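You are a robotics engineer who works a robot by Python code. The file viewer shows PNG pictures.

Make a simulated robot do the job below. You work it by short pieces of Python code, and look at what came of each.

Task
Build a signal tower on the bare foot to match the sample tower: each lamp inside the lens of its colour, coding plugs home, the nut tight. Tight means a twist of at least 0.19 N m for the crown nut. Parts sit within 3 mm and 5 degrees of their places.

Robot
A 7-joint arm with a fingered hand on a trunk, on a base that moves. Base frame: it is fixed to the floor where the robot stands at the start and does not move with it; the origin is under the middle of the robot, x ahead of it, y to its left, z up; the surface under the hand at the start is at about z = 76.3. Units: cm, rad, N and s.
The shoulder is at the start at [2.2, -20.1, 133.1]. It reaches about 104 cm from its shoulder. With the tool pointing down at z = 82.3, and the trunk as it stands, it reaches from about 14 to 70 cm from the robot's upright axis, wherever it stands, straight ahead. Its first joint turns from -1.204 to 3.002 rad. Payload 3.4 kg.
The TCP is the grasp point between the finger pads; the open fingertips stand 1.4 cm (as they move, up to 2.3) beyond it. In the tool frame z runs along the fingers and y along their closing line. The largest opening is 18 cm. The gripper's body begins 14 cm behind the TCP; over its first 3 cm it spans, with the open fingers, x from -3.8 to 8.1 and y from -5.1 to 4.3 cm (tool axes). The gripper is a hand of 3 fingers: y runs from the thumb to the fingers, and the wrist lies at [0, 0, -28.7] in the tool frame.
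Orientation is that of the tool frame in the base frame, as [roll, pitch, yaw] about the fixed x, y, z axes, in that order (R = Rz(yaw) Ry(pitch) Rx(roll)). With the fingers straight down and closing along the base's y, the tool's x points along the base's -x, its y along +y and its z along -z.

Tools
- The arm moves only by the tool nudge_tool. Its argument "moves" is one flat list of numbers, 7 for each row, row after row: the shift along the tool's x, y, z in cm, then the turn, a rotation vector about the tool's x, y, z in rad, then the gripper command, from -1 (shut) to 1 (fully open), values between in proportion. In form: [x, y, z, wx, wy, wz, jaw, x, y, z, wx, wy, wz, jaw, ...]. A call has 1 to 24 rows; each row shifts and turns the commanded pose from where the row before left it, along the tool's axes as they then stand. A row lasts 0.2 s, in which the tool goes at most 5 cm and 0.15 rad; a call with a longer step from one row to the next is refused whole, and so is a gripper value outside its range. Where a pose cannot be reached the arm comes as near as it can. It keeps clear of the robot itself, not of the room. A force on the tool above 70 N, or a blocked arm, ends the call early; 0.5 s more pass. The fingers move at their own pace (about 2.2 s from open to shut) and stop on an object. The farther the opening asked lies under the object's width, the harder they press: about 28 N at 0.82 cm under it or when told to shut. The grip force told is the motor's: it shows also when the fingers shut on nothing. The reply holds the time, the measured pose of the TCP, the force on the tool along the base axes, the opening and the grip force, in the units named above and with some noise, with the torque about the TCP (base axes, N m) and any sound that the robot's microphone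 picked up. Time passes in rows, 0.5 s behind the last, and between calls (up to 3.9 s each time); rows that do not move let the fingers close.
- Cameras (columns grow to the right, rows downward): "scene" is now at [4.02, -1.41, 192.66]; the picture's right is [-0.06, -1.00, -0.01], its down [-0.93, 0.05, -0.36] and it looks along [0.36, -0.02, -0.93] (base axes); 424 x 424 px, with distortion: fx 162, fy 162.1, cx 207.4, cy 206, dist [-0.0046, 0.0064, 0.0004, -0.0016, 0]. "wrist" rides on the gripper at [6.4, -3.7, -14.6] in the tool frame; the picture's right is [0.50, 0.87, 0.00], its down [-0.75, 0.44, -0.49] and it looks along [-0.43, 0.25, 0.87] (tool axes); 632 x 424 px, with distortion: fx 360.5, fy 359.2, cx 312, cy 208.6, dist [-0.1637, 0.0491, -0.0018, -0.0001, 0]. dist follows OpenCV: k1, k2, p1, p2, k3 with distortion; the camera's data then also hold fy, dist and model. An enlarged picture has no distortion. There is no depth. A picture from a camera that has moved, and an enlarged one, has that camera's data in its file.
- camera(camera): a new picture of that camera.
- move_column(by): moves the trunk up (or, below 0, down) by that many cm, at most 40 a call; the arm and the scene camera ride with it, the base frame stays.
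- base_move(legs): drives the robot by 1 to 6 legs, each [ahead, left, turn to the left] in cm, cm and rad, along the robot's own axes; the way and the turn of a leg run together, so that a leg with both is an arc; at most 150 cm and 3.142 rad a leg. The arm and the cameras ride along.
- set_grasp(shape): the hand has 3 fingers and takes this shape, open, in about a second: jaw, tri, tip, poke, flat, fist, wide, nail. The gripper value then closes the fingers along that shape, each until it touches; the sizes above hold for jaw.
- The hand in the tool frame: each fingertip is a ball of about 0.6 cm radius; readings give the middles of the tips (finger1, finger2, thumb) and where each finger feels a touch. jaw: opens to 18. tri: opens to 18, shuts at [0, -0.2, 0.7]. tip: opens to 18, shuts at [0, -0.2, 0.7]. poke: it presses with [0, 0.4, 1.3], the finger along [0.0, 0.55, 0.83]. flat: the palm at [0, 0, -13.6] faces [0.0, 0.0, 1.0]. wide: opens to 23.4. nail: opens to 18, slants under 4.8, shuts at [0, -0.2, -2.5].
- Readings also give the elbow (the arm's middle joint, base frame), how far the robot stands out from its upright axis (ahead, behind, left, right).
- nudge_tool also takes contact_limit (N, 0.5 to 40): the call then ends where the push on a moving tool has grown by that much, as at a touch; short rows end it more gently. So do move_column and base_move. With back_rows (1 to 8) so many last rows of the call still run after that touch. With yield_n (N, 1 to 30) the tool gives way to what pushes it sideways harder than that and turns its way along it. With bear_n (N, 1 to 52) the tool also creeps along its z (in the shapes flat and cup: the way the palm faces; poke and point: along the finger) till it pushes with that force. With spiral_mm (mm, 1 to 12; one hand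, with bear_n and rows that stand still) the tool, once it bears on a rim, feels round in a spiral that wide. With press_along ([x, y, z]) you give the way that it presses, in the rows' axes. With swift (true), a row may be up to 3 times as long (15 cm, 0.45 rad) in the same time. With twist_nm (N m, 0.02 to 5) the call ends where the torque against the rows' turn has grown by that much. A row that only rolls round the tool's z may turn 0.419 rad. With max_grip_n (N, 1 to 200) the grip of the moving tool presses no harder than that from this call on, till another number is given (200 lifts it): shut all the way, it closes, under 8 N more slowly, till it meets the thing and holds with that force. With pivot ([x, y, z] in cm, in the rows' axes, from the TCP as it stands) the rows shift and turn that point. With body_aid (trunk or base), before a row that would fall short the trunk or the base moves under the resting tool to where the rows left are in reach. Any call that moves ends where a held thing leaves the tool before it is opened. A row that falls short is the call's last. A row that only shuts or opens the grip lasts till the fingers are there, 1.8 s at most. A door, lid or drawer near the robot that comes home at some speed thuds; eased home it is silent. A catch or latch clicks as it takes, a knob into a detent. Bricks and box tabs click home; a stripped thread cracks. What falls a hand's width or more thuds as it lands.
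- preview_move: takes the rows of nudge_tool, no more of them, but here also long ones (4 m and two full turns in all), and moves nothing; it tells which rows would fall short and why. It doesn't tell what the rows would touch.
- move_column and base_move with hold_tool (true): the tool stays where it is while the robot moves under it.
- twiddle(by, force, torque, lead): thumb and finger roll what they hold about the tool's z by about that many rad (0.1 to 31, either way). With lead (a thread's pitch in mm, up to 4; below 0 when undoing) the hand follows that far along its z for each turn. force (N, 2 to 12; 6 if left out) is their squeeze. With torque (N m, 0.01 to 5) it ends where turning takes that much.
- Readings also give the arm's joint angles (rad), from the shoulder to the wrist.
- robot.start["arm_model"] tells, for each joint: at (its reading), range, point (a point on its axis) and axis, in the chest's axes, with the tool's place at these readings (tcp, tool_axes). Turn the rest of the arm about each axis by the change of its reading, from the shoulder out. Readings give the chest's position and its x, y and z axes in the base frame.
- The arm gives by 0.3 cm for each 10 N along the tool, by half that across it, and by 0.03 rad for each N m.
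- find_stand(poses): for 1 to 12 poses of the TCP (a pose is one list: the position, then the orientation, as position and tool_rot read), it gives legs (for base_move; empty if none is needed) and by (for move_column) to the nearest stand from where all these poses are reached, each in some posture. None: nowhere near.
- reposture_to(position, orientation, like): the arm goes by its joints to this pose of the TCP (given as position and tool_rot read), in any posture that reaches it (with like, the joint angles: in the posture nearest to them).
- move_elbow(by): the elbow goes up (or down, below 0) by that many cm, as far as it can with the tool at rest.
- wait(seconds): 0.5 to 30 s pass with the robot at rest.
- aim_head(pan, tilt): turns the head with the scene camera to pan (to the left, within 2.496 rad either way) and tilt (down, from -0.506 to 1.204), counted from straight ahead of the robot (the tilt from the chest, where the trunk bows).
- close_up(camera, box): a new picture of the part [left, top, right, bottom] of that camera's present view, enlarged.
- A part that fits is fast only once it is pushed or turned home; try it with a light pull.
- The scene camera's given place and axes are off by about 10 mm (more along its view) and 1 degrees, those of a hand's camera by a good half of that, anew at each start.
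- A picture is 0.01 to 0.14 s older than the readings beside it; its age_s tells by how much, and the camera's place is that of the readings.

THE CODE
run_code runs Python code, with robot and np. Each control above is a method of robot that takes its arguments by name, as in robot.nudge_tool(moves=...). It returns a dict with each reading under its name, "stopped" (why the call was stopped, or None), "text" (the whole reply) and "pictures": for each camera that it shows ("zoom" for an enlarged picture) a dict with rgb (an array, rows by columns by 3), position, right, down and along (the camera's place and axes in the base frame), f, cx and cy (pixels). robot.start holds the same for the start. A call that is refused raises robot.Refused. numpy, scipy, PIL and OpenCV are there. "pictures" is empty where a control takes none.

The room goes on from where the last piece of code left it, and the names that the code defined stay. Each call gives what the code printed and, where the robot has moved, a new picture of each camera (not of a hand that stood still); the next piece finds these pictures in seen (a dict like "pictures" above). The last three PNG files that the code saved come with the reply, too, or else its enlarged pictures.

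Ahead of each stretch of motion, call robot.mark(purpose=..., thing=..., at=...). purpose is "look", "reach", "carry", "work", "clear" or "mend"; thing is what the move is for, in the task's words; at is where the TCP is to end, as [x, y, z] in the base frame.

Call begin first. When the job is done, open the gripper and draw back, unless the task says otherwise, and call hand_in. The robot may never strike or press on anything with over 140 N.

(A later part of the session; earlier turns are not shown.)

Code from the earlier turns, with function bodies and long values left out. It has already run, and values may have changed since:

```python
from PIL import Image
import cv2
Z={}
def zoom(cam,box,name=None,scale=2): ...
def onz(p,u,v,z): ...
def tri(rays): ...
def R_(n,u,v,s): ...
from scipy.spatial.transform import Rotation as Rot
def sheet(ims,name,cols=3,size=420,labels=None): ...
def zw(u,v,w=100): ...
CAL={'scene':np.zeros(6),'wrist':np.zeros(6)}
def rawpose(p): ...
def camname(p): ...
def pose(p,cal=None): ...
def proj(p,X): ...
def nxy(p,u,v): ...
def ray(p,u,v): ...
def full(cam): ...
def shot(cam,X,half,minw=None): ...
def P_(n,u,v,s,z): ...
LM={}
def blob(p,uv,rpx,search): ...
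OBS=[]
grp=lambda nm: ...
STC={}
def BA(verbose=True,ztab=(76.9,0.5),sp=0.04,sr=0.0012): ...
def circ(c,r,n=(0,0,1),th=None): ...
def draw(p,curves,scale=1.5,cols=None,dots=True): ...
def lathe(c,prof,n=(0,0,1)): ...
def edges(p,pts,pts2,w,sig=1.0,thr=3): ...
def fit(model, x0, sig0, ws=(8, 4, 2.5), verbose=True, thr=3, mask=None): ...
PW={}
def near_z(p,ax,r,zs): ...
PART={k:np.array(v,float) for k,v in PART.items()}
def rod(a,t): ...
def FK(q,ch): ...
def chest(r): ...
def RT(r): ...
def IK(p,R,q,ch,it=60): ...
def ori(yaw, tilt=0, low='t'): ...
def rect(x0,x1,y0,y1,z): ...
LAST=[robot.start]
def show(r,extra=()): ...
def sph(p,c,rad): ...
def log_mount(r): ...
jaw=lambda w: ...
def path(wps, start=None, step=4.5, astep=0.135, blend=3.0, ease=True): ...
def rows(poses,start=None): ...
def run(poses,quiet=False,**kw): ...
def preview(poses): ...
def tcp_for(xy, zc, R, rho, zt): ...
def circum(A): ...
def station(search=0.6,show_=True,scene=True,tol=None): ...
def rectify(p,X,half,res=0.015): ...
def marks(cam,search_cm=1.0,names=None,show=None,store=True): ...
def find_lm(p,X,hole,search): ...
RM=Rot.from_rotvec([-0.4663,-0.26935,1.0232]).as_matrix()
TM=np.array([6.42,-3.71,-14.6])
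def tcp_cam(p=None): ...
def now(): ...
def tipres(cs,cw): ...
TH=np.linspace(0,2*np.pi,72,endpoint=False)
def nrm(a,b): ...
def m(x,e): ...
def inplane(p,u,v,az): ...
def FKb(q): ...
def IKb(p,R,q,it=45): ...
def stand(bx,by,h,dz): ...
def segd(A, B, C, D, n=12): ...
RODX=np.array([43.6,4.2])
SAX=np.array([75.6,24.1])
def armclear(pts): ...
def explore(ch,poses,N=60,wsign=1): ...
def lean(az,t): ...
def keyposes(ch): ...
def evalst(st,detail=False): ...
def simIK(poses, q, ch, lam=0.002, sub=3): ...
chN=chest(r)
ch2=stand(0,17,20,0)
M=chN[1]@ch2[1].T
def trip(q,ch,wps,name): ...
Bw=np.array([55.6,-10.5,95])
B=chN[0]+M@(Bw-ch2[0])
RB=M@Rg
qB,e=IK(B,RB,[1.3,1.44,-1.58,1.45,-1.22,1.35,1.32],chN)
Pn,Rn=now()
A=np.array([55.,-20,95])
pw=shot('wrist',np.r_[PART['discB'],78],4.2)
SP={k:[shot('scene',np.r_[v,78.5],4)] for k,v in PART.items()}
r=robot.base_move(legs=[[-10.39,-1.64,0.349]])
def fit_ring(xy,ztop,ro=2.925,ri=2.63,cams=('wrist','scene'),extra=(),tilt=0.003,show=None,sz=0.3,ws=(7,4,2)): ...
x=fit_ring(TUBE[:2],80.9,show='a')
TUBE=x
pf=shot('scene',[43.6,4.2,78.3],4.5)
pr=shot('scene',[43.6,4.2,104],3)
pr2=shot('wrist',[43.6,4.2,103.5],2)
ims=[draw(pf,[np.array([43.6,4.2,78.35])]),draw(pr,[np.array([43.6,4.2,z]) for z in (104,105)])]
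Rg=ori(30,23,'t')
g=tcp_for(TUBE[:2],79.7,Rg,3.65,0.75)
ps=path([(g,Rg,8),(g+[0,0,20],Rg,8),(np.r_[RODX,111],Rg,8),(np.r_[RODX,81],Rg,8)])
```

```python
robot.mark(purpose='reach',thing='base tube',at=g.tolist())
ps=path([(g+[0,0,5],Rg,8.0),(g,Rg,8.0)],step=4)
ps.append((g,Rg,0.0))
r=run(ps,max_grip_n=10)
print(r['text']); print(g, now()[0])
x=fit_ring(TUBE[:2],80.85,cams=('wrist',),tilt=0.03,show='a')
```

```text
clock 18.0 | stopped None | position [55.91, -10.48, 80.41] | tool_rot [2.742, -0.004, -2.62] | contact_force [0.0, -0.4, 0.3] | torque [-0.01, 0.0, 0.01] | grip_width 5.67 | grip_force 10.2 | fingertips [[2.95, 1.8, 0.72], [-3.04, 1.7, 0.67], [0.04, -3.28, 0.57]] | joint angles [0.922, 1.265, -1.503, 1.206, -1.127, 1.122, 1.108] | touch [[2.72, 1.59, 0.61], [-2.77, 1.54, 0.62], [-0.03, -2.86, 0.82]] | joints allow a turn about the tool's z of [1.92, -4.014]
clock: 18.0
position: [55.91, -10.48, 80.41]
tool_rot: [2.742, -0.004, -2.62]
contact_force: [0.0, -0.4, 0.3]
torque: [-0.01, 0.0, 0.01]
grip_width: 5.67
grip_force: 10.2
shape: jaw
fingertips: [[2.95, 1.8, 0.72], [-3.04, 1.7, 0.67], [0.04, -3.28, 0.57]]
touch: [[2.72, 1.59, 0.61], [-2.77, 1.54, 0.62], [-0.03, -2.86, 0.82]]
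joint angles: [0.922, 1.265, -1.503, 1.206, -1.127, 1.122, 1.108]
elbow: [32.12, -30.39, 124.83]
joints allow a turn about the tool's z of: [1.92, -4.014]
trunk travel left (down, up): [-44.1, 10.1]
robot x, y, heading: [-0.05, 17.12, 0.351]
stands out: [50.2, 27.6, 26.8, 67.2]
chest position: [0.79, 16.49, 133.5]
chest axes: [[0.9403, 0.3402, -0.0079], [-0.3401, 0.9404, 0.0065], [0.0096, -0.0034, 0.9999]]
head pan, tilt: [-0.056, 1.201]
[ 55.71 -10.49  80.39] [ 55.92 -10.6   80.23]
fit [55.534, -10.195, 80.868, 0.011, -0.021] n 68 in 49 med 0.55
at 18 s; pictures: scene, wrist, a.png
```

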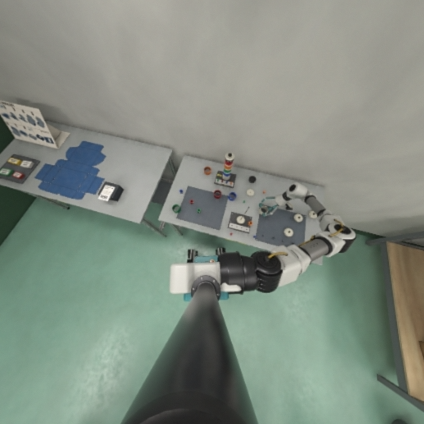

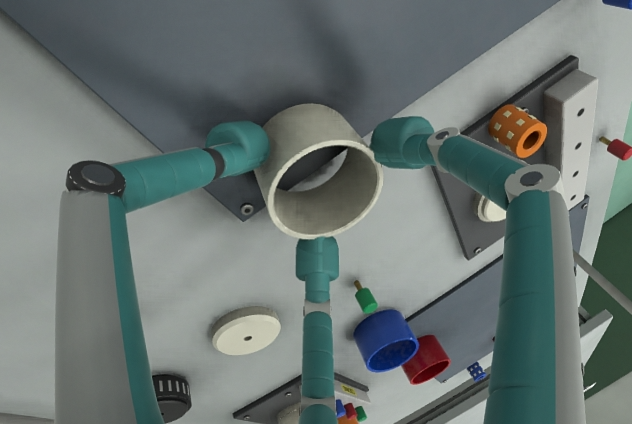

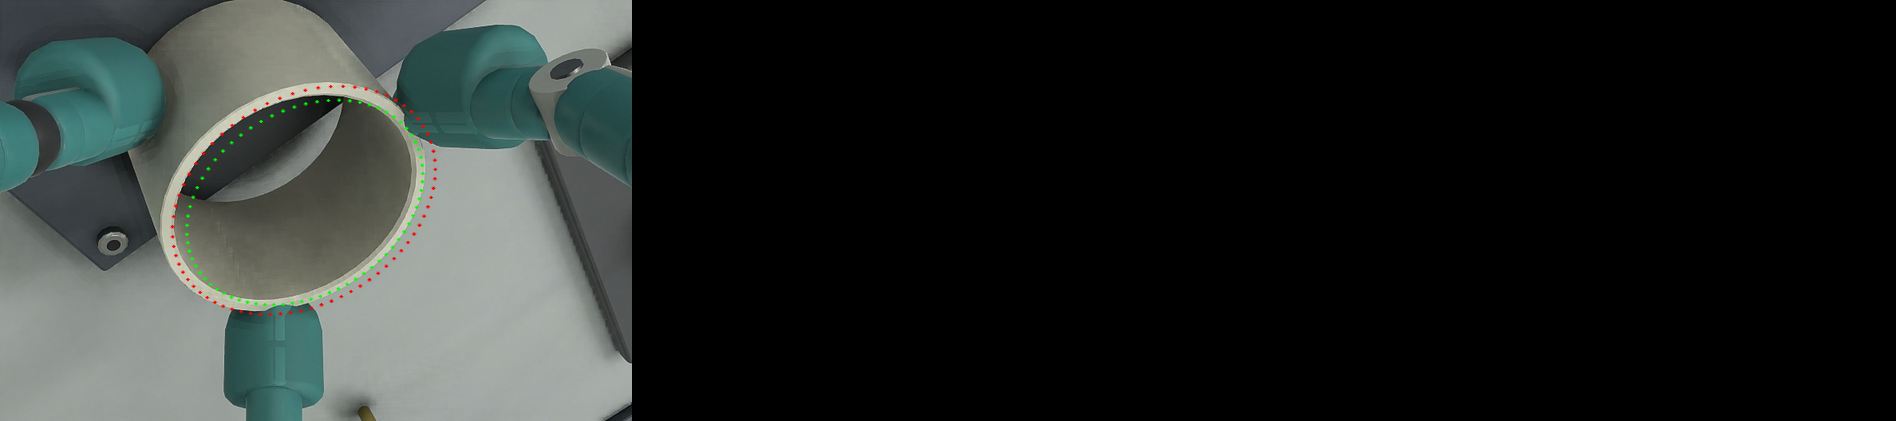

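```python
def cyl_curves(p,c,n,ro,ri,h,e=0,inner_bottom=True,rtop=None):
    # visible edges of a sleeve whose top centre is c
    o,_=pose(p); v=o-c; a=v-n*(v@n); D=np.linalg.norm(a); a/=D; b=np.cross(n,a); H=v@n
    ring=lambda cc,r,th: cc+r*(np.outer(np.cos(th+e),a)+np.outer(np.sin(th+e),b))
    out=[ring(c,rtop or ro,TH)]
    if ri: out.append(ring(c,ri,TH))
    ph=np.arccos(min(ro/D,0.999))
    out.append(ring(c-n*h,ro,np.linspace(-ph,ph,30)*0.95))
    for s in (-1,1):
        out.append(c+ro*(np.cos(ph)*a+s*np.sin(ph)*b)-np.outer(np.linspace(0.08,0.92,14)*h+e,n))
    return out
def fit_cyl(c0,ro,ri,h,cams=('wrist',),n0=(0,0),tilt=0.05,sp=0.3,sz=0.3,ws=(16,8,4,2),show=None,P=None,verbose=True,multi=0,free_h=0.001,rtop=None):
    P=P or [p for p in [shot(c,np.array(c0)-[0,0,h/2],max(ro*1.25,h*0.7)+0.5,minw=40) for c in cams] if p is not None]
    for p in P: p['ws']=0.4 if p['cam']=='scene' else 1
    m=lambda x,e:[(p,a) for p in P for a in cyl_curves(p,x[:3],nrm(x[3],x[4]),ro,ri,x[5],e,rtop=rtop)]
    def score(x):
        tot=0
        for (p,a),(_,b) in zip(m(x,0),m(x,1e-3)):
            e,nr,ok=edges(p,a,b,3); tot+=(ok&(np.linalg.norm(e-proj(p,a),axis=1)<1.2)).sum()
        return tot
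    starts=[np.array(c0,float)]+([np.array(c0)+[multi*np.cos(t),multi*np.sin(t),0] for t in np.arange(6)*np.pi/3] if multi else [])
    xs=[fit(m,[*c,*n0,h],[sp,sp,sz,tilt,tilt,free_h],ws=ws,verbose=False) for c in starts]; sc=[score(x) for x in xs]; x=xs[int(np.argmax(sc))]
    if verbose: print('cyl top',np.round(x[:3],3),'tilt deg',np.degrees(x[3:5]),'h %.2f'%x[5],'score',max(sc),'/',sum(len(a) for p,a in m(x,0)))
    if show: Image.fromarray(np.hstack([draw(q,[a for p,a in m(x,0) if p is q],1.3)[:547] for q in P])).save(show+'.png')
    return x
x=fit_cyl([55.6,-10.4,80.85],2.925,2.63,4.0,cams=('wrist','scene'),show='a',multi=0.2,free_h=0.1,ws=(10,5,2))
Pt,Rt=now(); T=np.array(r['touch'])@Rt.T+Pt; print(T,circum(T[:,:2]))
T=np.array(r['fingertips'])@Rt.T+Pt; print(T,circum(T[:,:2]))
```

```text
cyl top [ 55.69 -10.31  80.67] tilt deg [ 1.08 -1.19] h 3.95 score 309 / 404
[[ 52.71 -10.49  80.3 ]
 [ 57.49  -7.78  80.25]
 [ 57.1  -12.6   78.36]] (array([ 55.62, -10.05]), np.float64(2.9413849218301347))
[[ 52.4  -10.4   80.28]
 [ 57.64  -7.5   80.26]
 [ 57.28 -13.05  78.43]] (array([ 55.69, -10.16]), np.float64(3.300045425191304))
at 18 s; pictures: a.png
```

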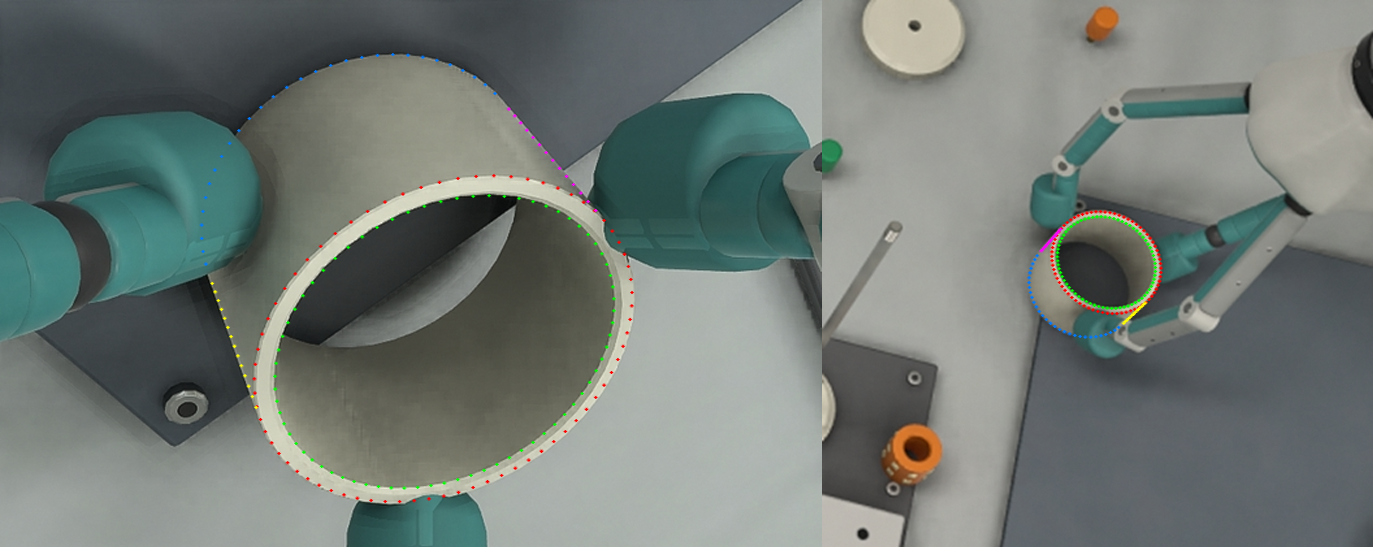

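```python
def hand_pts(w):
    rho=w/2+0.6; S=[]
    for az in (30,150,270):
        e=np.array([np.cos(np.radians(az)),np.sin(np.radians(az)),0]); zz=np.array([0,0,1.])
        dj=rho+np.interp(rho,[0.6,4.6,9.6],[2.9,1.9,0.4]); mj=np.interp(rho,[0.6,4.6,9.6],[5.6,7.1,7.6])
        K=[e*3.5-14*zz,e*mj-7.6*zz,e*dj-2.3*zz,e*rho+0.75*zz]
        for a,b in zip(K[:-1],K[1:]):
            for t in np.linspace(0,1,7): S.append([*(a*(1-t)+b*t),0.8 if b is not K[-1] else 0.62])
        d=(K[2]-K[3]); d/=np.linalg.norm(d); o=np.cross(d,np.cross(e,d)); o/=np.linalg.norm(o)
        for s in (0.7,1.5): S.append([*(K[3]+d*s+o*0.55),1.15])
    for t in np.arange(16)*np.pi/8:
        for z in (-14.4,-16,-18): S.append([3.6*np.cos(t),3.6*np.sin(t),z,0.8])
    S+=[[0,0,-14.4,0.8],[1.8,0,-14.4,.8],[-1.8,0,-14.4,.8],[0,1.8,-14.4,.8],[0,-1.8,-14.4,.8],[0,0,-21,4.0],[0,0,-25,5.2],[0,0,-29,5.5],[7.2,-4.2,-16,2.3],[5,-3,-18,1.3]]
    return np.array(S)
ZTAB=76.55; RODTOP=104.85; STACK=[78.4]
PLACED={'tube'}
def obstacles():
    ob={'rod':(RODX,0.3,RODTOP),'stack':(RODX,3.0,STACK[0]),'sample':(SAX,3.0,105.8)}
    for k,v in PART.items():
        if k in PLACED: continue
        rr,h={'lens':(3,4.1),'lamp':(1.35,3.3),'disc':(3,1.8),'plug':(0.7,2.7),'buzz':(3,2.6),'cap':(3,1.2),'nut':(1.3,1.2),'tube':(3,4.3)}[k[:4]]
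        ob[k]=(v,rr,ZTAB+h)
    ob.update(XOB); return ob
XOB={}
def cyld(X,xy,rr,zt):
    a=np.linalg.norm(X[...,:2]-xy,axis=-1)-rr; b=X[...,2]-zt
    return np.where((a>0)&(b>0),np.hypot(a,b),np.maximum(a,b))
def check(poses,w,held=None,skip=(),thr=2.0,arm=True):
    # held: (bottom centre in the tool frame, axis in the tool frame, radius, height)
    st=now(); L=[st]+[p[:2] for p in poses]; D=[]
    for (p0,R0),(p1,R1) in zip(L[:-1],L[1:]):
        dv=Rot.from_matrix(R0.T@R1).as_rotvec()
        for t in np.linspace(0,1,5)[1:]: D.append((p0*(1-t)+p1*t,R0@Rot.from_rotvec(dv*t).as_matrix()))
    H=hand_pts(w); X=np.array([H[:,:3]@R.T+p for p,R in D]); out={}
    if held is not None:
        c,n,rr,h=held; Hh=np.vstack([circ(c+n*z,rr,n,np.arange(24)*np.pi/12) for z in (0,h/2,h)]); Xh=np.array([Hh@R.T+p for p,R in D])
    for k,(xy,rr,zt) in obstacles().items():
        if k in skip: continue
        d=(cyld(X,xy,rr,zt)-H[:,3]).min(1)
        if d.min()<thr: out[k]='%.1f@%d'%(d.min(),d.argmin()//4)
        if held is not None:
            d=cyld(Xh,xy,rr,zt).min(1)
            if d.min()<thr: out['held-'+k]='%.1f@%d'%(d.min(),d.argmin()//4)
    s=''
    if arm:
        ch=chest(LAST[0]); Q=np.array([a for a,e in simIK(poses,LAST[0]['joint angles'],ch)]); pts=FKb(Q)[2]@ch[1].T+ch[0]
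        s='q %s elbow %s armclear %.0f'%(Q[-1],pts[-1,3].round(0),armclear(pts).min())
    print('clearances under %.1f:'%thr,out,s)
def held_from(x,ro):
    P,R=now(); n=nrm(x[3],x[4]); return (R.T@(x[:3]-n*x[5]-P),R.T@n,ro,x[5])
def place_pose(held,xy,zbot,R):
    # turn R the least so that the part stands upright; put its bottom centre at xy,zbot
    c,n=held[:2]; nw=R@n; ax=np.cross(nw,[0,0,1]); s=np.linalg.norm(ax)
    R2=(rod(ax/s,np.arcsin(s)) if s>1e-6 else np.eye(3))@R
    return np.r_[xy,zbot]-R2@c,R2
HELD=held_from(x,2.93); print(HELD)
Pn,Rn=now(); top=np.r_[RODX,106.3]-Rg@HELD[0]
d=(top-Pn)[:2]; d/=np.linalg.norm(d)
ps=path([(Pn+[0,0,5],Rg,0),(top-np.r_[d*7,-0.6],Rg,0),(top,Rg,0)],step=4); check(ps,5.7,HELD); preview(ps); print(top)
```

```text
(array([ 0.06, -0.92,  3.41]), array([-0.  ,  0.36, -0.93]), 2.93, np.float64(3.950908934775759))
clearances under 2.0: {'held-rod': '1.8@10'} q [ 1.3   1.47 -1.27  1.98 -1.2   1.48  1.89] elbow [ 28. -35. 133.] armclear 21
12 rows: every row is in reach | fingertips at the last pose, as now bent (base frame): [[40.1, 3.9, 110.0], [45.3, 6.8, 110.0], [45.0, 1.3, 108.1]]
[ 43.89   3.81 109.8 ]
at 18 s; pictures: scene, wrist
```

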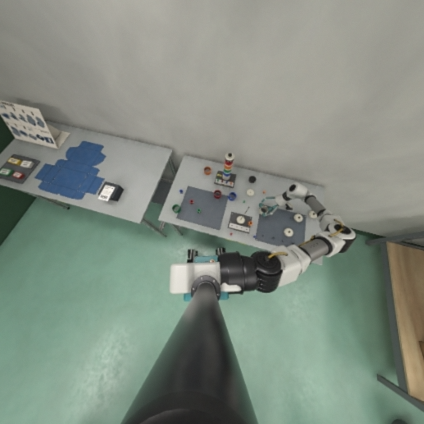

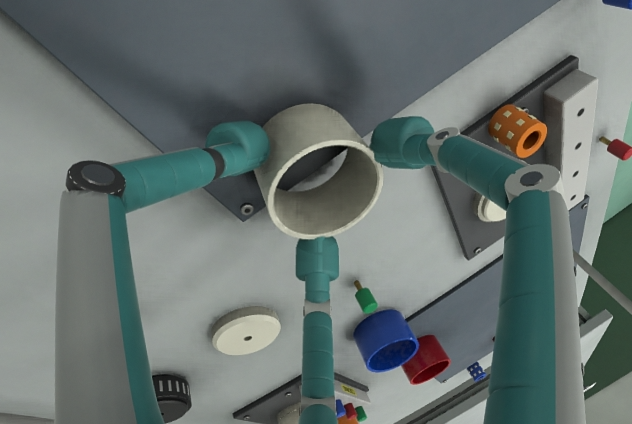

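```python
ps=path([(Pn+[0,0,5],Rg,0),(top-np.r_[d*7,-1.0],Rg,0),(top+[0,0,1.0],Rg,0),(top-[0,0,6.5],Rg,0)],step=4,blend=2.5); check(ps,5.7,HELD,arm=False)
robot.mark(purpose='carry',thing='base tube',at=place_pose(HELD,RODX,77.9,Rg)[0].tolist())
r=run(ps); print(ps[-1][0],now()[0],r['elbow'])
Pt,Rt=now(); c=Pt+Rt@(HELD[0]+HELD[1]*HELD[3])
full('scene')
x=fit_cyl(c,2.925,2.63,4.0,cams=('wrist','scene'),show='a',multi=0.2,free_h=0.1,ws=(10,5,2))
p=shot('wrist',np.r_[RODX,104.5],1.2); Z['rodtip1']=p; Image.fromarray(draw(p,lathe(np.r_[RODX,104.85],[(0.3,0),(0.3,-1)]),1.5)).save('c.png')
```

```text
clearances under 2.0: {} 
clock 21.2 | stopped None | position [43.65, 3.82, 103.44] | tool_rot [2.739, 0.003, -2.616] | contact_force [-0.3, 0.6, -0.1] | torque [-0.03, 0.02, 0.01] | grip_width 5.65 | grip_force 9.9 | fingertips [[2.95, 1.8, 0.72], [-3.04, 1.7, 0.67], [-0.08, -3.36, 0.73]] | joint angles [1.143, 1.47, -1.278, 1.993, -1.285, 1.335, 1.85] | touch [[2.77, 1.54, 0.56], [-2.69, 1.58, 0.56], [-0.01, -2.9, 0.8]] | joints allow a turn about the tool's z of [1.047, -4.712]
[ 43.89   3.81 103.3 ] [ 43.51   3.75 103.28] [28.05, -34.38, 131.91]
cyl top [ 43.31   3.97 103.79] tilt deg [ 1.38 -2.32] h 3.89 score 228 / 404
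at 21 s; pictures: scene, wrist, a.png, c.png
```

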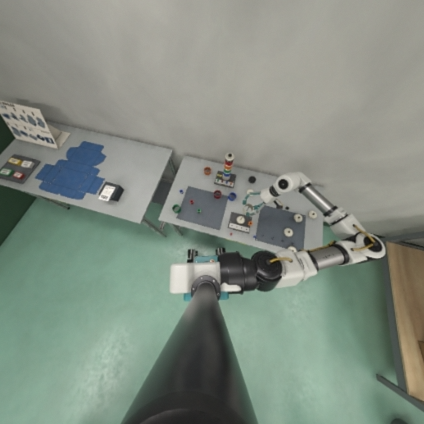

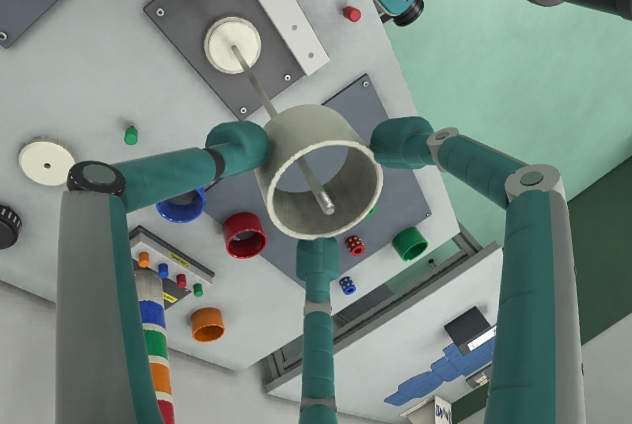

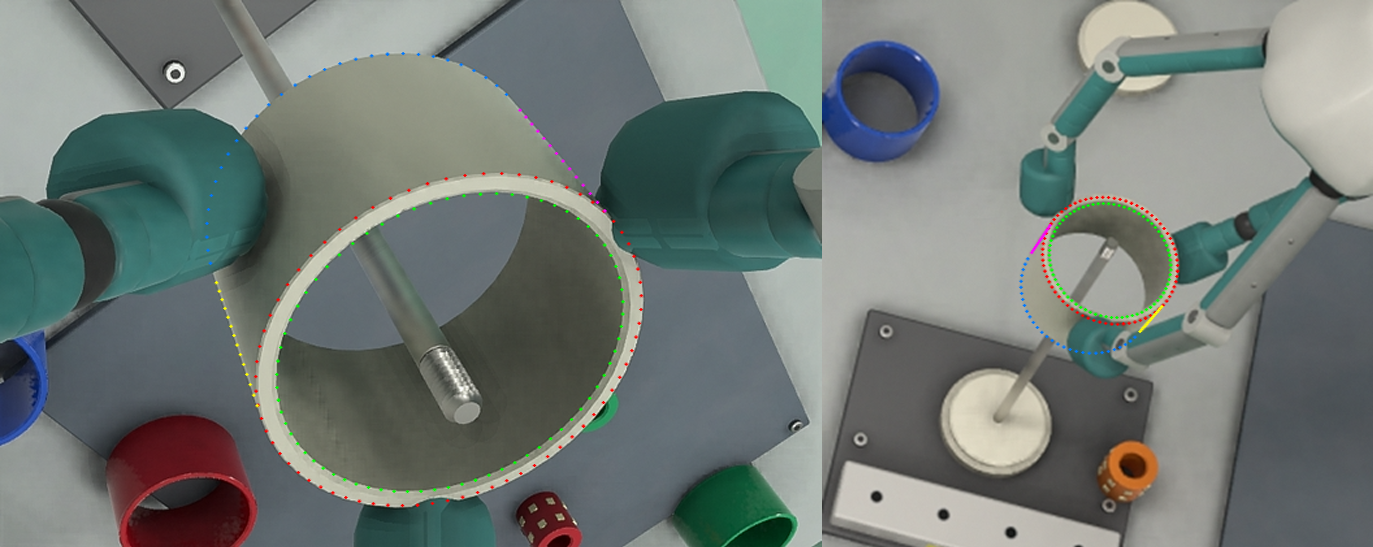

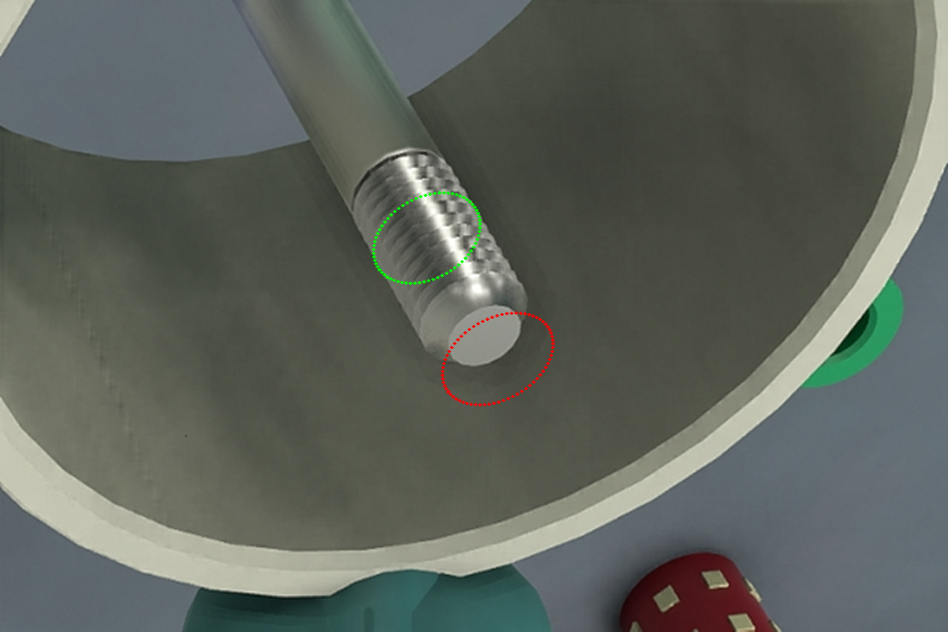

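```python
station(0.6); BA()
USE_ST=[True]
def stkey(p):
    if 'stk' in p and p['stk'] is not None: return p['stk']
    o=np.array(p['position'],float); k=None
    for ob in OBS[::-1]:
        if ob['cam']==p['cam'] and np.abs(ob['raw'][0]-o).max()<0.011 and np.abs(ob['raw'][1][:,2]-p['along']).max()<3e-4: k=(ob['st'],ob['cam']); break
    p['stk']=k; return k
def rawpose(p):
    if '_raw' not in p:
        R=np.stack([p['right'],p['down'],p['along']],1).astype(float); U,_,Vt=np.linalg.svd(R); p['_raw']=(np.array(p['position'],float),U@Vt)
    return p['_raw']
def pose(p,cal=None):
    o,R=rawpose(p); c=CAL[p['cam']].copy()
    if USE_ST[0]:
        if 'stk' not in p or (p['stk'] is None and p.get('nobs')!=len(OBS)): p.pop('stk',None); stkey(p); p['nobs']=len(OBS)
        if p['stk'] in STC: c=c+STC[p['stk']]
    key=c.tobytes()
    if p.get('_k')!=key: p['_k']=key; p['_pose']=(o+R@c[3:], R@Rot.from_rotvec(c[:3]).as_matrix())
    return p['_pose']
def now():
    p=full('wrist'); o,Rc=pose(p); c=CAL['wrist']
    Rraw=Rc@Rot.from_rotvec(c[:3]).as_matrix().T; oraw=o-Rraw@c[3:]; R=Rraw@RM.T
    return oraw-R@TM,R
print(now()[0],tcp_cam()[0])
pf=shot('wrist',np.r_[RODX,78.2],3.6); Z['foot_w5']=pf
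P=[pf,PW['foot']]
prof=[(2.93,77.2),(2.93,77.9),(2.58,77.9),(2.55,78.35),(0.3,78.35)]
Image.fromarray(np.hstack([draw(p,lathe(np.r_[RODX,0],prof),1.5) for p in P])).save('a.png')
```

```text
scene n 10 / 10 median err [-0.04 -0.02] 
wrist n 7 / 7 median err [ 0.01 -0.18] ['LM3', 'F1', 'F2', 'F3', 'S3', 'H1', 'H2']
rms px 0.12 max 0.37 S3 0
scene rot deg [-0.04 -0.58 -1.07] shift [ 0.72 -0.04 -0.33] sd [0.1  0.09 0.09] [0.16 0.21 0.15]
wrist rot deg [-0.06 -0.4  -0.08] shift [-0.13  0.29 -1.07] sd [0.06 0.07 0.07] [0.03 0.03 0.08]
z [77.1  77.3  79.04] [0.09 0.08 0.08] H1 [37.22  9.34 79.04] [0.05 0.06]
(3, 'scene') [ 0.1 -0.1 -0.3] [0.003, 0.002, 0.004]
(3, 'wrist') [0.2 0.8 0.2] [0.021, 0.002, 0.0]
(4, 'scene') [-0.3  0.1 -0.1] [0.001, 0.001, 0.009]
(4, 'wrist') [ 1.4  0.7 -0.5] [0.016, -0.034, -0.017]
(5, 'scene') [-0.3  0.2 -0. ] [0.002, 0.002, 0.007]
(5, 'wrist') [-2.   0.3 -0.8] [0.008, 0.041, -0.049]
[ 43.53   3.76 103.37] [ 43.51   3.75 103.28]
at 21 s; pictures: b.png, a.png
```

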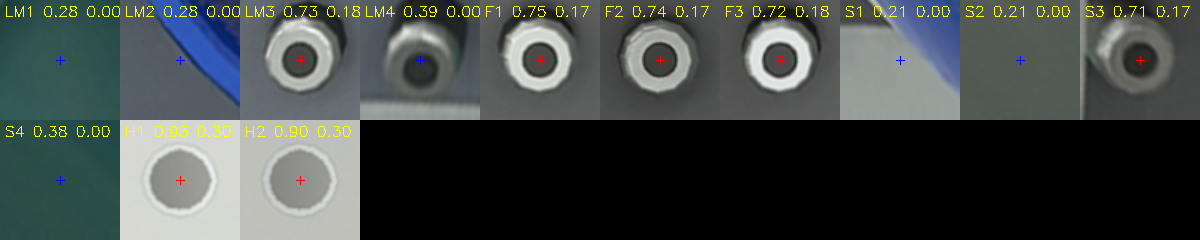

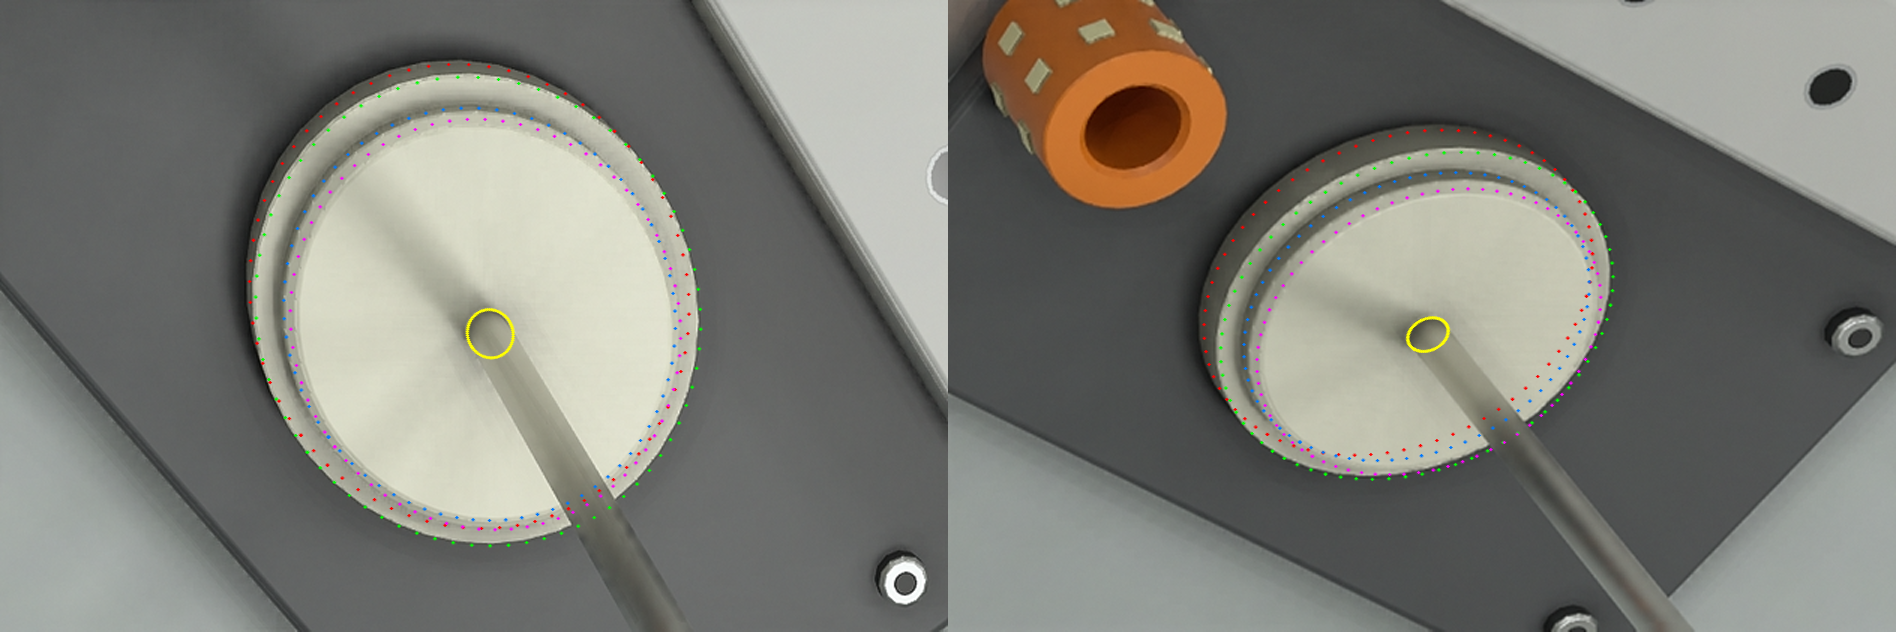

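```python
m=lambda x,e:[(p,circ([x[0],x[1],z],rr,th=TH+e)) for p in P for rr,z in ((x[2],x[3]),(x[4],x[5]))]
x=fit(m,[43.6,4.2,2.93,77.8,2.42,78.3],[.1,.1,.05,.2,.05,.2],ws=(4,3,2),thr=1.5); FOOT=x; RODX=x[:2].copy()
ims=[draw(q,[a for p,a in m(x,0) if p is q],1) for q in P]
p=Z['rodtip1']; o,d=ray(p,485/1.5,335/1.5)
t=(RODX-o[:2])@d[:2]/(d[:2]@d[:2]); print('tip ray',o+d*t)
X=o+d*t
def rodm(x,e,P=(p,)):
    out=[]
    for q in P:
        c=np.array(x[:3]); out.append((q,circ(c,x[3],th=TH+e)))
        out+=[(q,a) for a in cyl_curves(q,c-[0,0,1.45],np.array([0,0,1.]),x[4],0,1.6,e)[2:]]
    return out
x=fit(rodm,[*X,0.2,0.3],[.05,.05,.1,.02,.003],ws=(8,4,2)); RODTIP=x
ims.append(draw(p,[a for _,a in rodm(x,0)],1)); sheet(ims,'a',3,632)
# the held tube, with its bottom's inner edge
pw=shot('wrist',c-[0,0,1.5],3.8); Z['tube_held']=pw
def tubem(x,e,p=pw):
    c=x[:3]; n=nrm(x[3],x[4]); o,_=pose(p); v=o-c; a=v-n*(v@n); a/=np.linalg.norm(a); b=np.cross(n,a)
    ring=lambda cc,r,th: cc+r*(np.outer(np.cos(th+e),a)+np.outer(np.sin(th+e),b))
    C=cyl_curves(p,c,n,x[5],0,x[6],e)
    return [(p,C[0]),(p,ring(c,x[7],TH))]+[(p,q) for q in C[1:]]+[(p,ring(c-n*(x[6]-0.08),x[7]-0.08,np.pi+np.linspace(-0.75,0.75,25)))]
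x=fit(tubem,[43.33,3.98,103.85,0.02,-0.03,2.925,4.0,2.7],[.2,.2,.2,.03,.03,.004,.1,.03],ws=(6,4,2),thr=2); print(np.degrees(x[3:5]))
Image.fromarray(draw(pw,[a for _,a in tubem(x,0)],2)).save('b.png'); XT=x
```

```text
fit [43.612, 4.185, 2.937, 77.784, 2.463, 78.311] n 281 in 273 med 0.23
tip ray [ 43.61   4.18 104.78]
fit [43.618, 4.185, 104.778, 0.197, 0.285] n 97 in 89 med 0.1
fit [43.324, 3.919, 103.932, 0.021, -0.052, 2.925, 3.835, 2.616] n 208 in 177 med 0.38
[ 1.2  -2.96]
at 21 s; pictures: a.png, b.png
```

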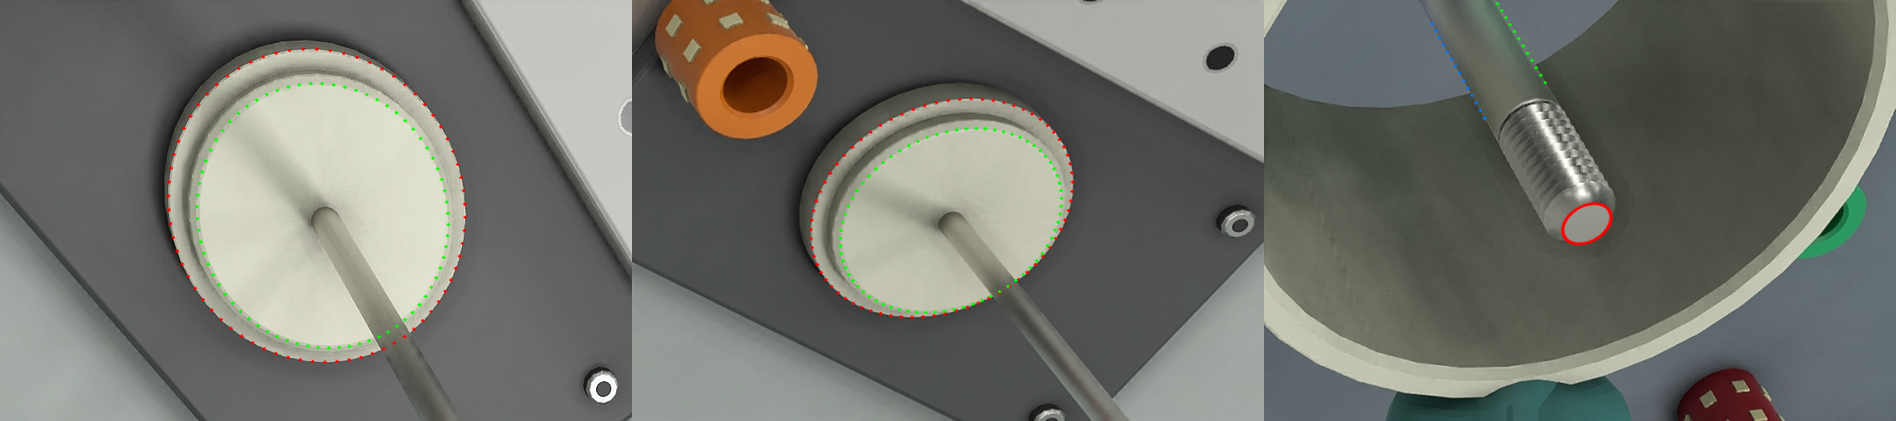

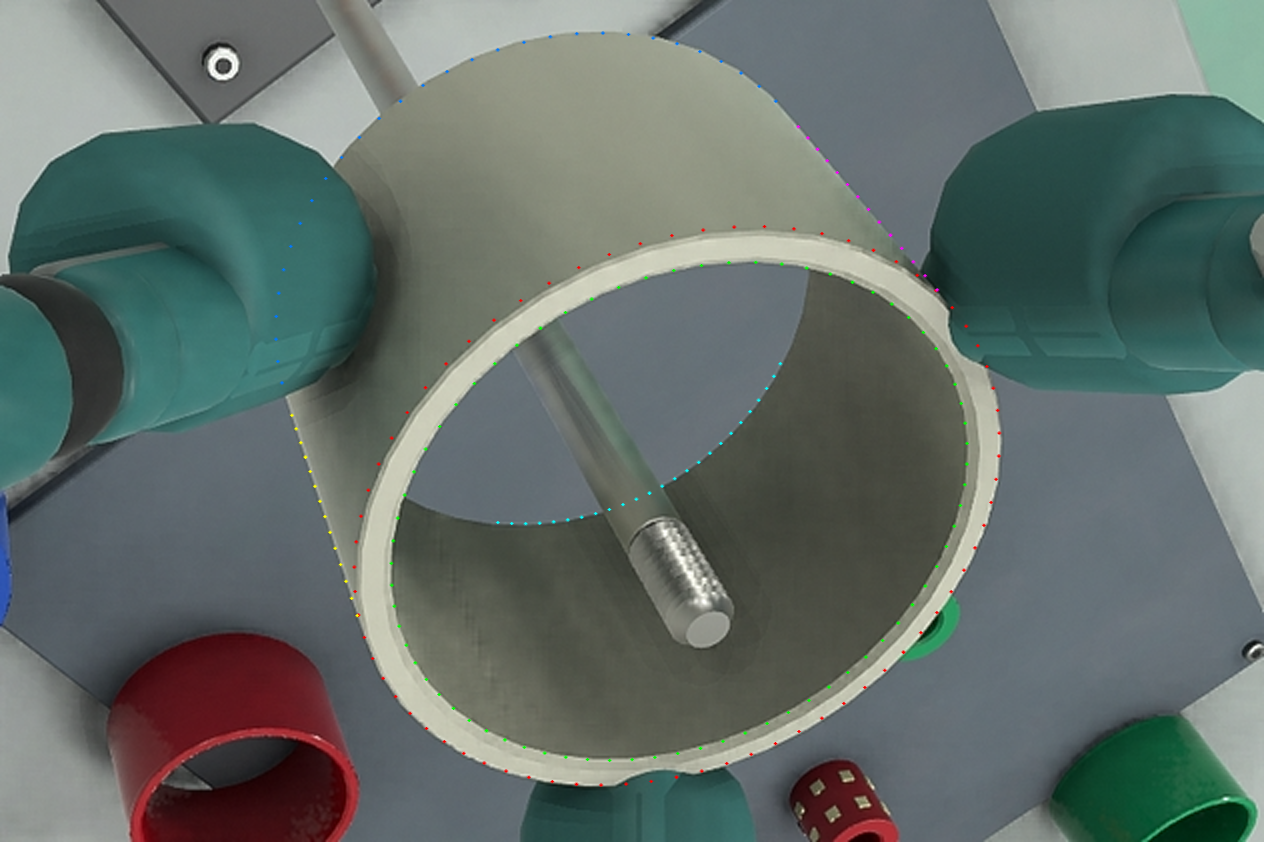

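```python
def sleeve_curves(p,c,n,s,e=0):
    R,r1,r2,r3,d3,h4,h6=s
    o,_=pose(p); v=o-c; a=v-n*(v@n); D=np.linalg.norm(a); a/=D; b=np.cross(n,a); H=v@n
    ring=lambda cc,r,th: cc+r*(np.outer(np.cos(th+e),a)+np.outer(np.sin(th+e),b))
    ph=np.arccos(min(R/D,0.999))
    out=[ring(c,r1,TH),ring(c,r2,np.linspace(-1.1,1.1,24)),ring(c-n*d3,r3,np.pi+np.linspace(-1.5,1.5,34)),ring(c-n*h4,R,np.linspace(-ph,ph,34)*0.95)]
    for sg in (-1,1): out.append(c+R*(np.cos(ph)*a+sg*np.sin(ph)*b)-np.outer(np.linspace(0.08,0.92,16)*h4+e,n))
    k='arc%.2f'%R
    if k not in p:
        th=np.pi+np.linspace(-1.2,1.2,30); X=c-n*h6+r3*(np.outer(np.cos(th),a)+np.outer(np.sin(th),b))
        t=(h6/(H+h6)); Y=X+(o-X)*t-c; p[k]=th[np.linalg.norm(Y,axis=1)<r3*0.93]
    if len(p[k]): out.append(ring(c-n*h6,r3,p[k]))
    return out
def calib_sleeve(items,s0,show=None,ws=(6,3,2),thr=2,R_sd=0.02):
    # items: (picture, top centre guess); parts stand upright
    def m(x,e): return [(p,a) for i,(p,c) in enumerate(items) for a in sleeve_curves(p,x[7+3*i:10+3*i],np.array([0,0,1.]),x[:7],e)]
    x=fit(m,np.r_[s0,np.concatenate([c for p,c in items])],[R_sd,.03,.03,.03,.03,.1,.1]+[.2,.2,.03]*len(items),ws=ws,thr=thr)
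    if show: sheet([draw(q,[a for p,a in m(x,0) if p is q],1) for q,c in items],show,min(3,len(items)),632)
    return x[:7]
for p in list(PW.values())+[v[1] for v in SP.values() if len(v)>1]: p.pop('stk',None)
S_TUBE=calib_sleeve([(PW['tube'],[55.42,-10.1,80.8]),(SP['tube'][1],[55.42,-10.1,80.8])],[2.94,2.89,2.68,2.62,0.08,3.95,3.92],'a')
def fit_sleeve(c0,s,cams=('wrist',),n0=(0,0),tilt=0.05,sp=0.3,sz=0.3,ws=(10,5,2.5,2),show=None,P=None,multi=0,thr=2,verbose=True):
    h=s[5]
    P=P or [p for p in [shot(c,np.array(c0)-[0,0,h/2],max(s[0]*1.2,h*0.65)+0.45,minw=40) for c in cams] if p is not None]
    for p in P: p['ws']=0.4 if p['cam']=='scene' else 1
    m=lambda x,e:[(p,a) for p in P for a in sleeve_curves(p,x[:3],nrm(x[3],x[4]),s,e)]
    def score(x):
        tot=0
        for (p,a),(_,b) in zip(m(x,0),m(x,1e-3)):
            e,nr,ok=edges(p,a,b,3,thr=thr); tot+=(ok&(np.linalg.norm(e-proj(p,a),axis=1)<1.0)).sum()
        return tot
    starts=[np.array(c0,float)]+([np.array(c0)+[multi*np.cos(t),multi*np.sin(t),0] for t in np.arange(6)*np.pi/3] if multi else [])
    xs=[fit(m,[*c,*n0],[sp,sp,sz,tilt,tilt],ws=ws,verbose=False,thr=thr) for c in starts]; sc=[score(x) for x in xs]; x=xs[int(np.argmax(sc))]
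    if verbose: print('sleeve top',np.round(x[:3],3).tolist(),'tilt deg',np.degrees(x[3:5]),'score',max(sc),'/',sum(len(a) for p,a in m(x,0)))
    if show: Image.fromarray(np.hstack([draw(q,[a for p,a in m(x,0) if p is q],1.3)[:547] for q in P])).save(show+'.png')
    fit_sleeve.P=P
    return x
XT=fit_sleeve([43.33,3.95,103.9],S_TUBE,show='b',multi=0.1,ws=(6,3,2))
```

```text
Traceback (most recent call last):
  File "code37", line 22, in <module>
    S_TUBE=calib_sleeve([(PW['tube'],[55.42,-10.1,80.8]),(SP['tube'][1],[55.42,-10.1,80.8])],[2.94,2.89,2.68,2.62,0.08,3.95,3.92],'a')
  File "code37", line 18, in calib_sleeve
    x=fit(m,np.r_[s0,np.concatenate([c for p,c in items])],[R_sd,.03,.03,.03,.03,.1,.1]+[.2,.2,.03]*len(items),ws=ws,thr=thr)
  File "code9", line 43, in fit
    s=least_squares(res,x,loss='cauchy',f_scale=max(0.5,w/4),x_scale=sig0); x=s.x
  File "code9", line 41, in res
    r=np.concatenate([((proj(p,a)-e)*nr).sum(1)[ok] for (p,a),(e,nr,ok) in zip(model(x,0),E)])
                        ~~~~~~~~~^~
ValueError: operands could not be broadcast together with shapes (26,2) (24,2)
at 21 s; pictures: none, as the robot has not moved
```

```python
def sleeve_curves(p,c,n,s,e=0):
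    R,r1,r2,r3,d3,h4,h6=s
    o,_=pose(p); v=o-c; a=v-n*(v@n); D=np.linalg.norm(a); a/=D; b=np.cross(n,a); H=v@n
    ring=lambda cc,r,th: cc+r*(np.outer(np.cos(th+e),a)+np.outer(np.sin(th+e),b))
    ph=np.arccos(min(R/D,0.999))
    out=[ring(c,r1,TH),ring(c,r2,np.linspace(-1.1,1.1,24)),ring(c-n*d3,r3,np.pi+np.linspace(-1.5,1.5,34)),ring(c-n*h4,R,np.linspace(-ph,ph,34)*0.95)]
    for sg in (-1,1): out.append(c+R*(np.cos(ph)*a+sg*np.sin(ph)*b)-np.outer(np.linspace(0.08,0.92,16)*h4+e,n))
    if 'arc' not in p:
        th=np.pi+np.linspace(-1.2,1.2,30); X=c-n*h6+r3*(np.outer(np.cos(th),a)+np.outer(np.sin(th),b))
        t=(h6/(H+h6)); Y=X+(o-X)*t-c; p['arc']=th[np.linalg.norm(Y,axis=1)<r3*0.93]
    if len(p['arc']): out.append(ring(c-n*h6,r3,p['arc']))
    return out
S_TUBE=calib_sleeve([(PW['tube'],[55.42,-10.1,80.8]),(SP['tube'][1],[55.42,-10.1,80.8])],[2.94,2.89,2.68,2.62,0.08,3.95,3.92],'a')
def fit_sleeve(c0,s,cams=('wrist',),n0=(0,0),tilt=0.05,sp=0.3,sz=0.3,ws=(10,5,2.5,2),show=None,P=None,multi=0,thr=2,verbose=True):
    h=s[5]
    P=P or [p for p in [shot(c,np.array(c0)-[0,0,h/2],max(s[0]*1.2,h*0.65)+0.45,minw=40) for c in cams] if p is not None]
    for p in P: p['ws']=0.4 if p['cam']=='scene' else 1
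    m=lambda x,e:[(p,a) for p in P for a in sleeve_curves(p,x[:3],nrm(x[3],x[4]),s,e)]
    def score(x):
        tot=0
        for (p,a),(_,b) in zip(m(x,0),m(x,1e-3)):
            e,nr,ok=edges(p,a,b,3,thr=thr); tot+=(ok&(np.linalg.norm(e-proj(p,a),axis=1)<1.0)).sum()
        return tot
    starts=[np.array(c0,float)]+([np.array(c0)+[multi*np.cos(t),multi*np.sin(t),0] for t in np.arange(6)*np.pi/3] if multi else [])
    xs=[fit(m,[*c,*n0],[sp,sp,sz,tilt,tilt],ws=ws,verbose=False,thr=thr) for c in starts]; sc=[score(x) for x in xs]; x=xs[int(np.argmax(sc))]
    if verbose: print('sleeve top',np.round(x[:3],3).tolist(),'tilt deg',np.degrees(x[3:5]),'score',max(sc),'/',sum(len(a) for p,a in m(x,0)))
    if show: Image.fromarray(np.hstack([draw(q,[a for p,a in m(x,0) if p is q],1.3)[:547] for q in P])).save(show+'.png')
    fit_sleeve.P=P
    return x
XT=fit_sleeve([43.33,3.95,103.9],S_TUBE,show='b',multi=0.1,ws=(6,3,2))
```

```text
fit [2.942, 2.935, 2.673, 2.638, 0.051, 3.916, 3.877, 55.402, -10.126, 80.802, 55.408, -10.118, 80.761] n 435 in 432 med 0.21
sleeve top [43.328, 4.012, 103.877] tilt deg [ 1.17 -2.51] score 193 / 220
at 21 s; pictures: a.png, b.png
```

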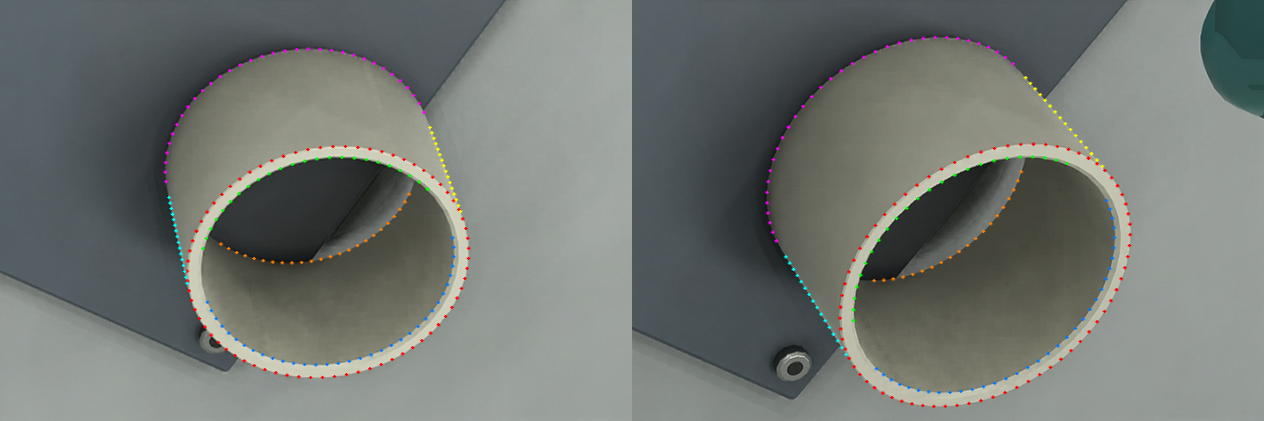

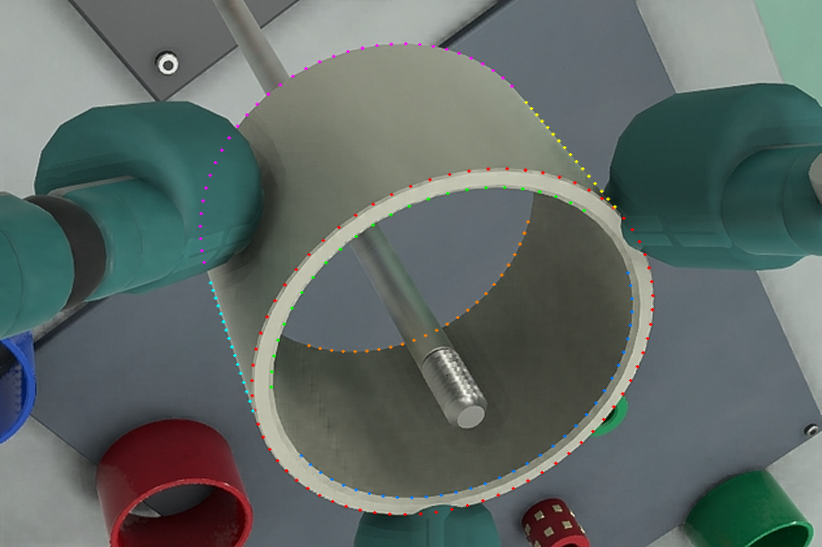

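```python
def held_s(x,s):
    P,R=now(); n=nrm(x[3],x[4]); h=s[5]+0.03; return (R.T@(x[:3]-n*h-P),R.T@n,s[0],h)
def place_pose(held,xy,zbot,R,k=1.0):
    c,n=held[:2]; nw=R@n; ax=np.cross(nw,[0,0,1]); s=np.linalg.norm(ax)
    R2=(rod(ax/s,k*np.arcsin(s)) if s>1e-6 else np.eye(3))@R
    return np.r_[xy,zbot]-R2@c,R2
LOG=[]
def go(ps,quiet=False,**kw):
    P0,R0=now(); q0=LAST[0]['joint angles']; r=run(ps,quiet,**kw); P1,R1=now()
    e=P1-ps[-1][0]; er=Rot.from_matrix(R1@ps[-1][1].T).as_rotvec()
    LOG.append((P0,R0,ps[-1][0],ps[-1][1],P1,R1,q0,r['joint angles'],r['stopped'],ps))
    print('   at',P1,'miss',e,'mrad',(er*1000).round(1),'elbow',r['elbow']); return r
HELD=held_s(XT,S_TUBE); Pn,Rn=now(); print(HELD)
p1,R1=place_pose(HELD,RODX-[0.15,0],79.6,Rn,0.6)
ps=path([(p1,R1,0)],step=3.2); check(ps,5.7,HELD,skip=('stack',)); preview(ps)
r=go(ps)
def refit(s,show='b',**kw):
    global HELD
    P,R=now(); c=P+R@(HELD[0]+HELD[1]*HELD[3]); n=R@HELD[1]
    x=fit_sleeve(c,s,n0=n[:2]/n[2],show=show,**{**dict(multi=0.1,ws=(6,3,2)),**kw}); HELD=held_s(x,s); b=P+R@HELD[0]
    print('   bottom centre',np.round(b,3).tolist(),'off the rod',np.round(b[:2]-RODX,3).tolist(),'in tool',HELD[0],HELD[1]); return x
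station(0.5); BA(False); x=refit(S_TUBE,'a')
```

```text
(array([ 0.05, -0.88,  3.36]), array([ 0.  ,  0.35, -0.94]), np.float64(2.942466337165283), np.float64(3.9463296842495987))
clearances under 2.0: {'rod': '1.2@7'} q [ 0.89  1.3  -1.47  1.76 -1.45  0.97  1.69] elbow [ 31. -32. 126.] armclear 3
8 rows: every row is in reach | fingertips at the last pose, as now bent (base frame): [[40.3, 4.0, 83.1], [45.6, 6.9, 83.1], [45.3, 1.4, 81.3]]
clock 23.4 | stopped None | position [43.72, 3.99, 83.11] | tool_rot [2.767, -0.003, -2.616] | contact_force [0.5, 0.4, -1.1] | torque [-0.02, -0.01, 0.01] | grip_width 5.64 | grip_force 9.9 | fingertips [[2.95, 1.8, 0.7], [-3.04, 1.7, 0.67], [-0.08, -3.36, 0.73]] | joint angles [0.911, 1.314, -1.466, 1.798, -1.464, 0.991, 1.731] | touch [[2.6, 1.58, 0.6], [-2.7, 1.62, 0.54], [-0.01, -2.88, 0.79]] | joints allow a turn about the tool's z of [1.222, -4.712]
   at [43.52  3.82 83.18] miss [-0.19 -0.03  0.13] mrad [-2.8  3.7  2.7] elbow [30.89, -31.7, 125.16]
scene n 11 / 11 median err [-0.05 -0.05] 
wrist n 4 / 4 median err [ 0.13 -0.11] ['F2', 'F4', 'H2', 'H3']
sleeve top [43.422, 4.115, 83.666] tilt deg [ 0.96 -1.18] score 189 / 222
   bottom centre [43.356, 4.196, 79.721] off the rod [-0.256, 0.012] in tool [ 0.03 -0.84  3.37] [-0.    0.34 -0.94]
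at 23 s; pictures: scene, wrist, b.png, a.png
```

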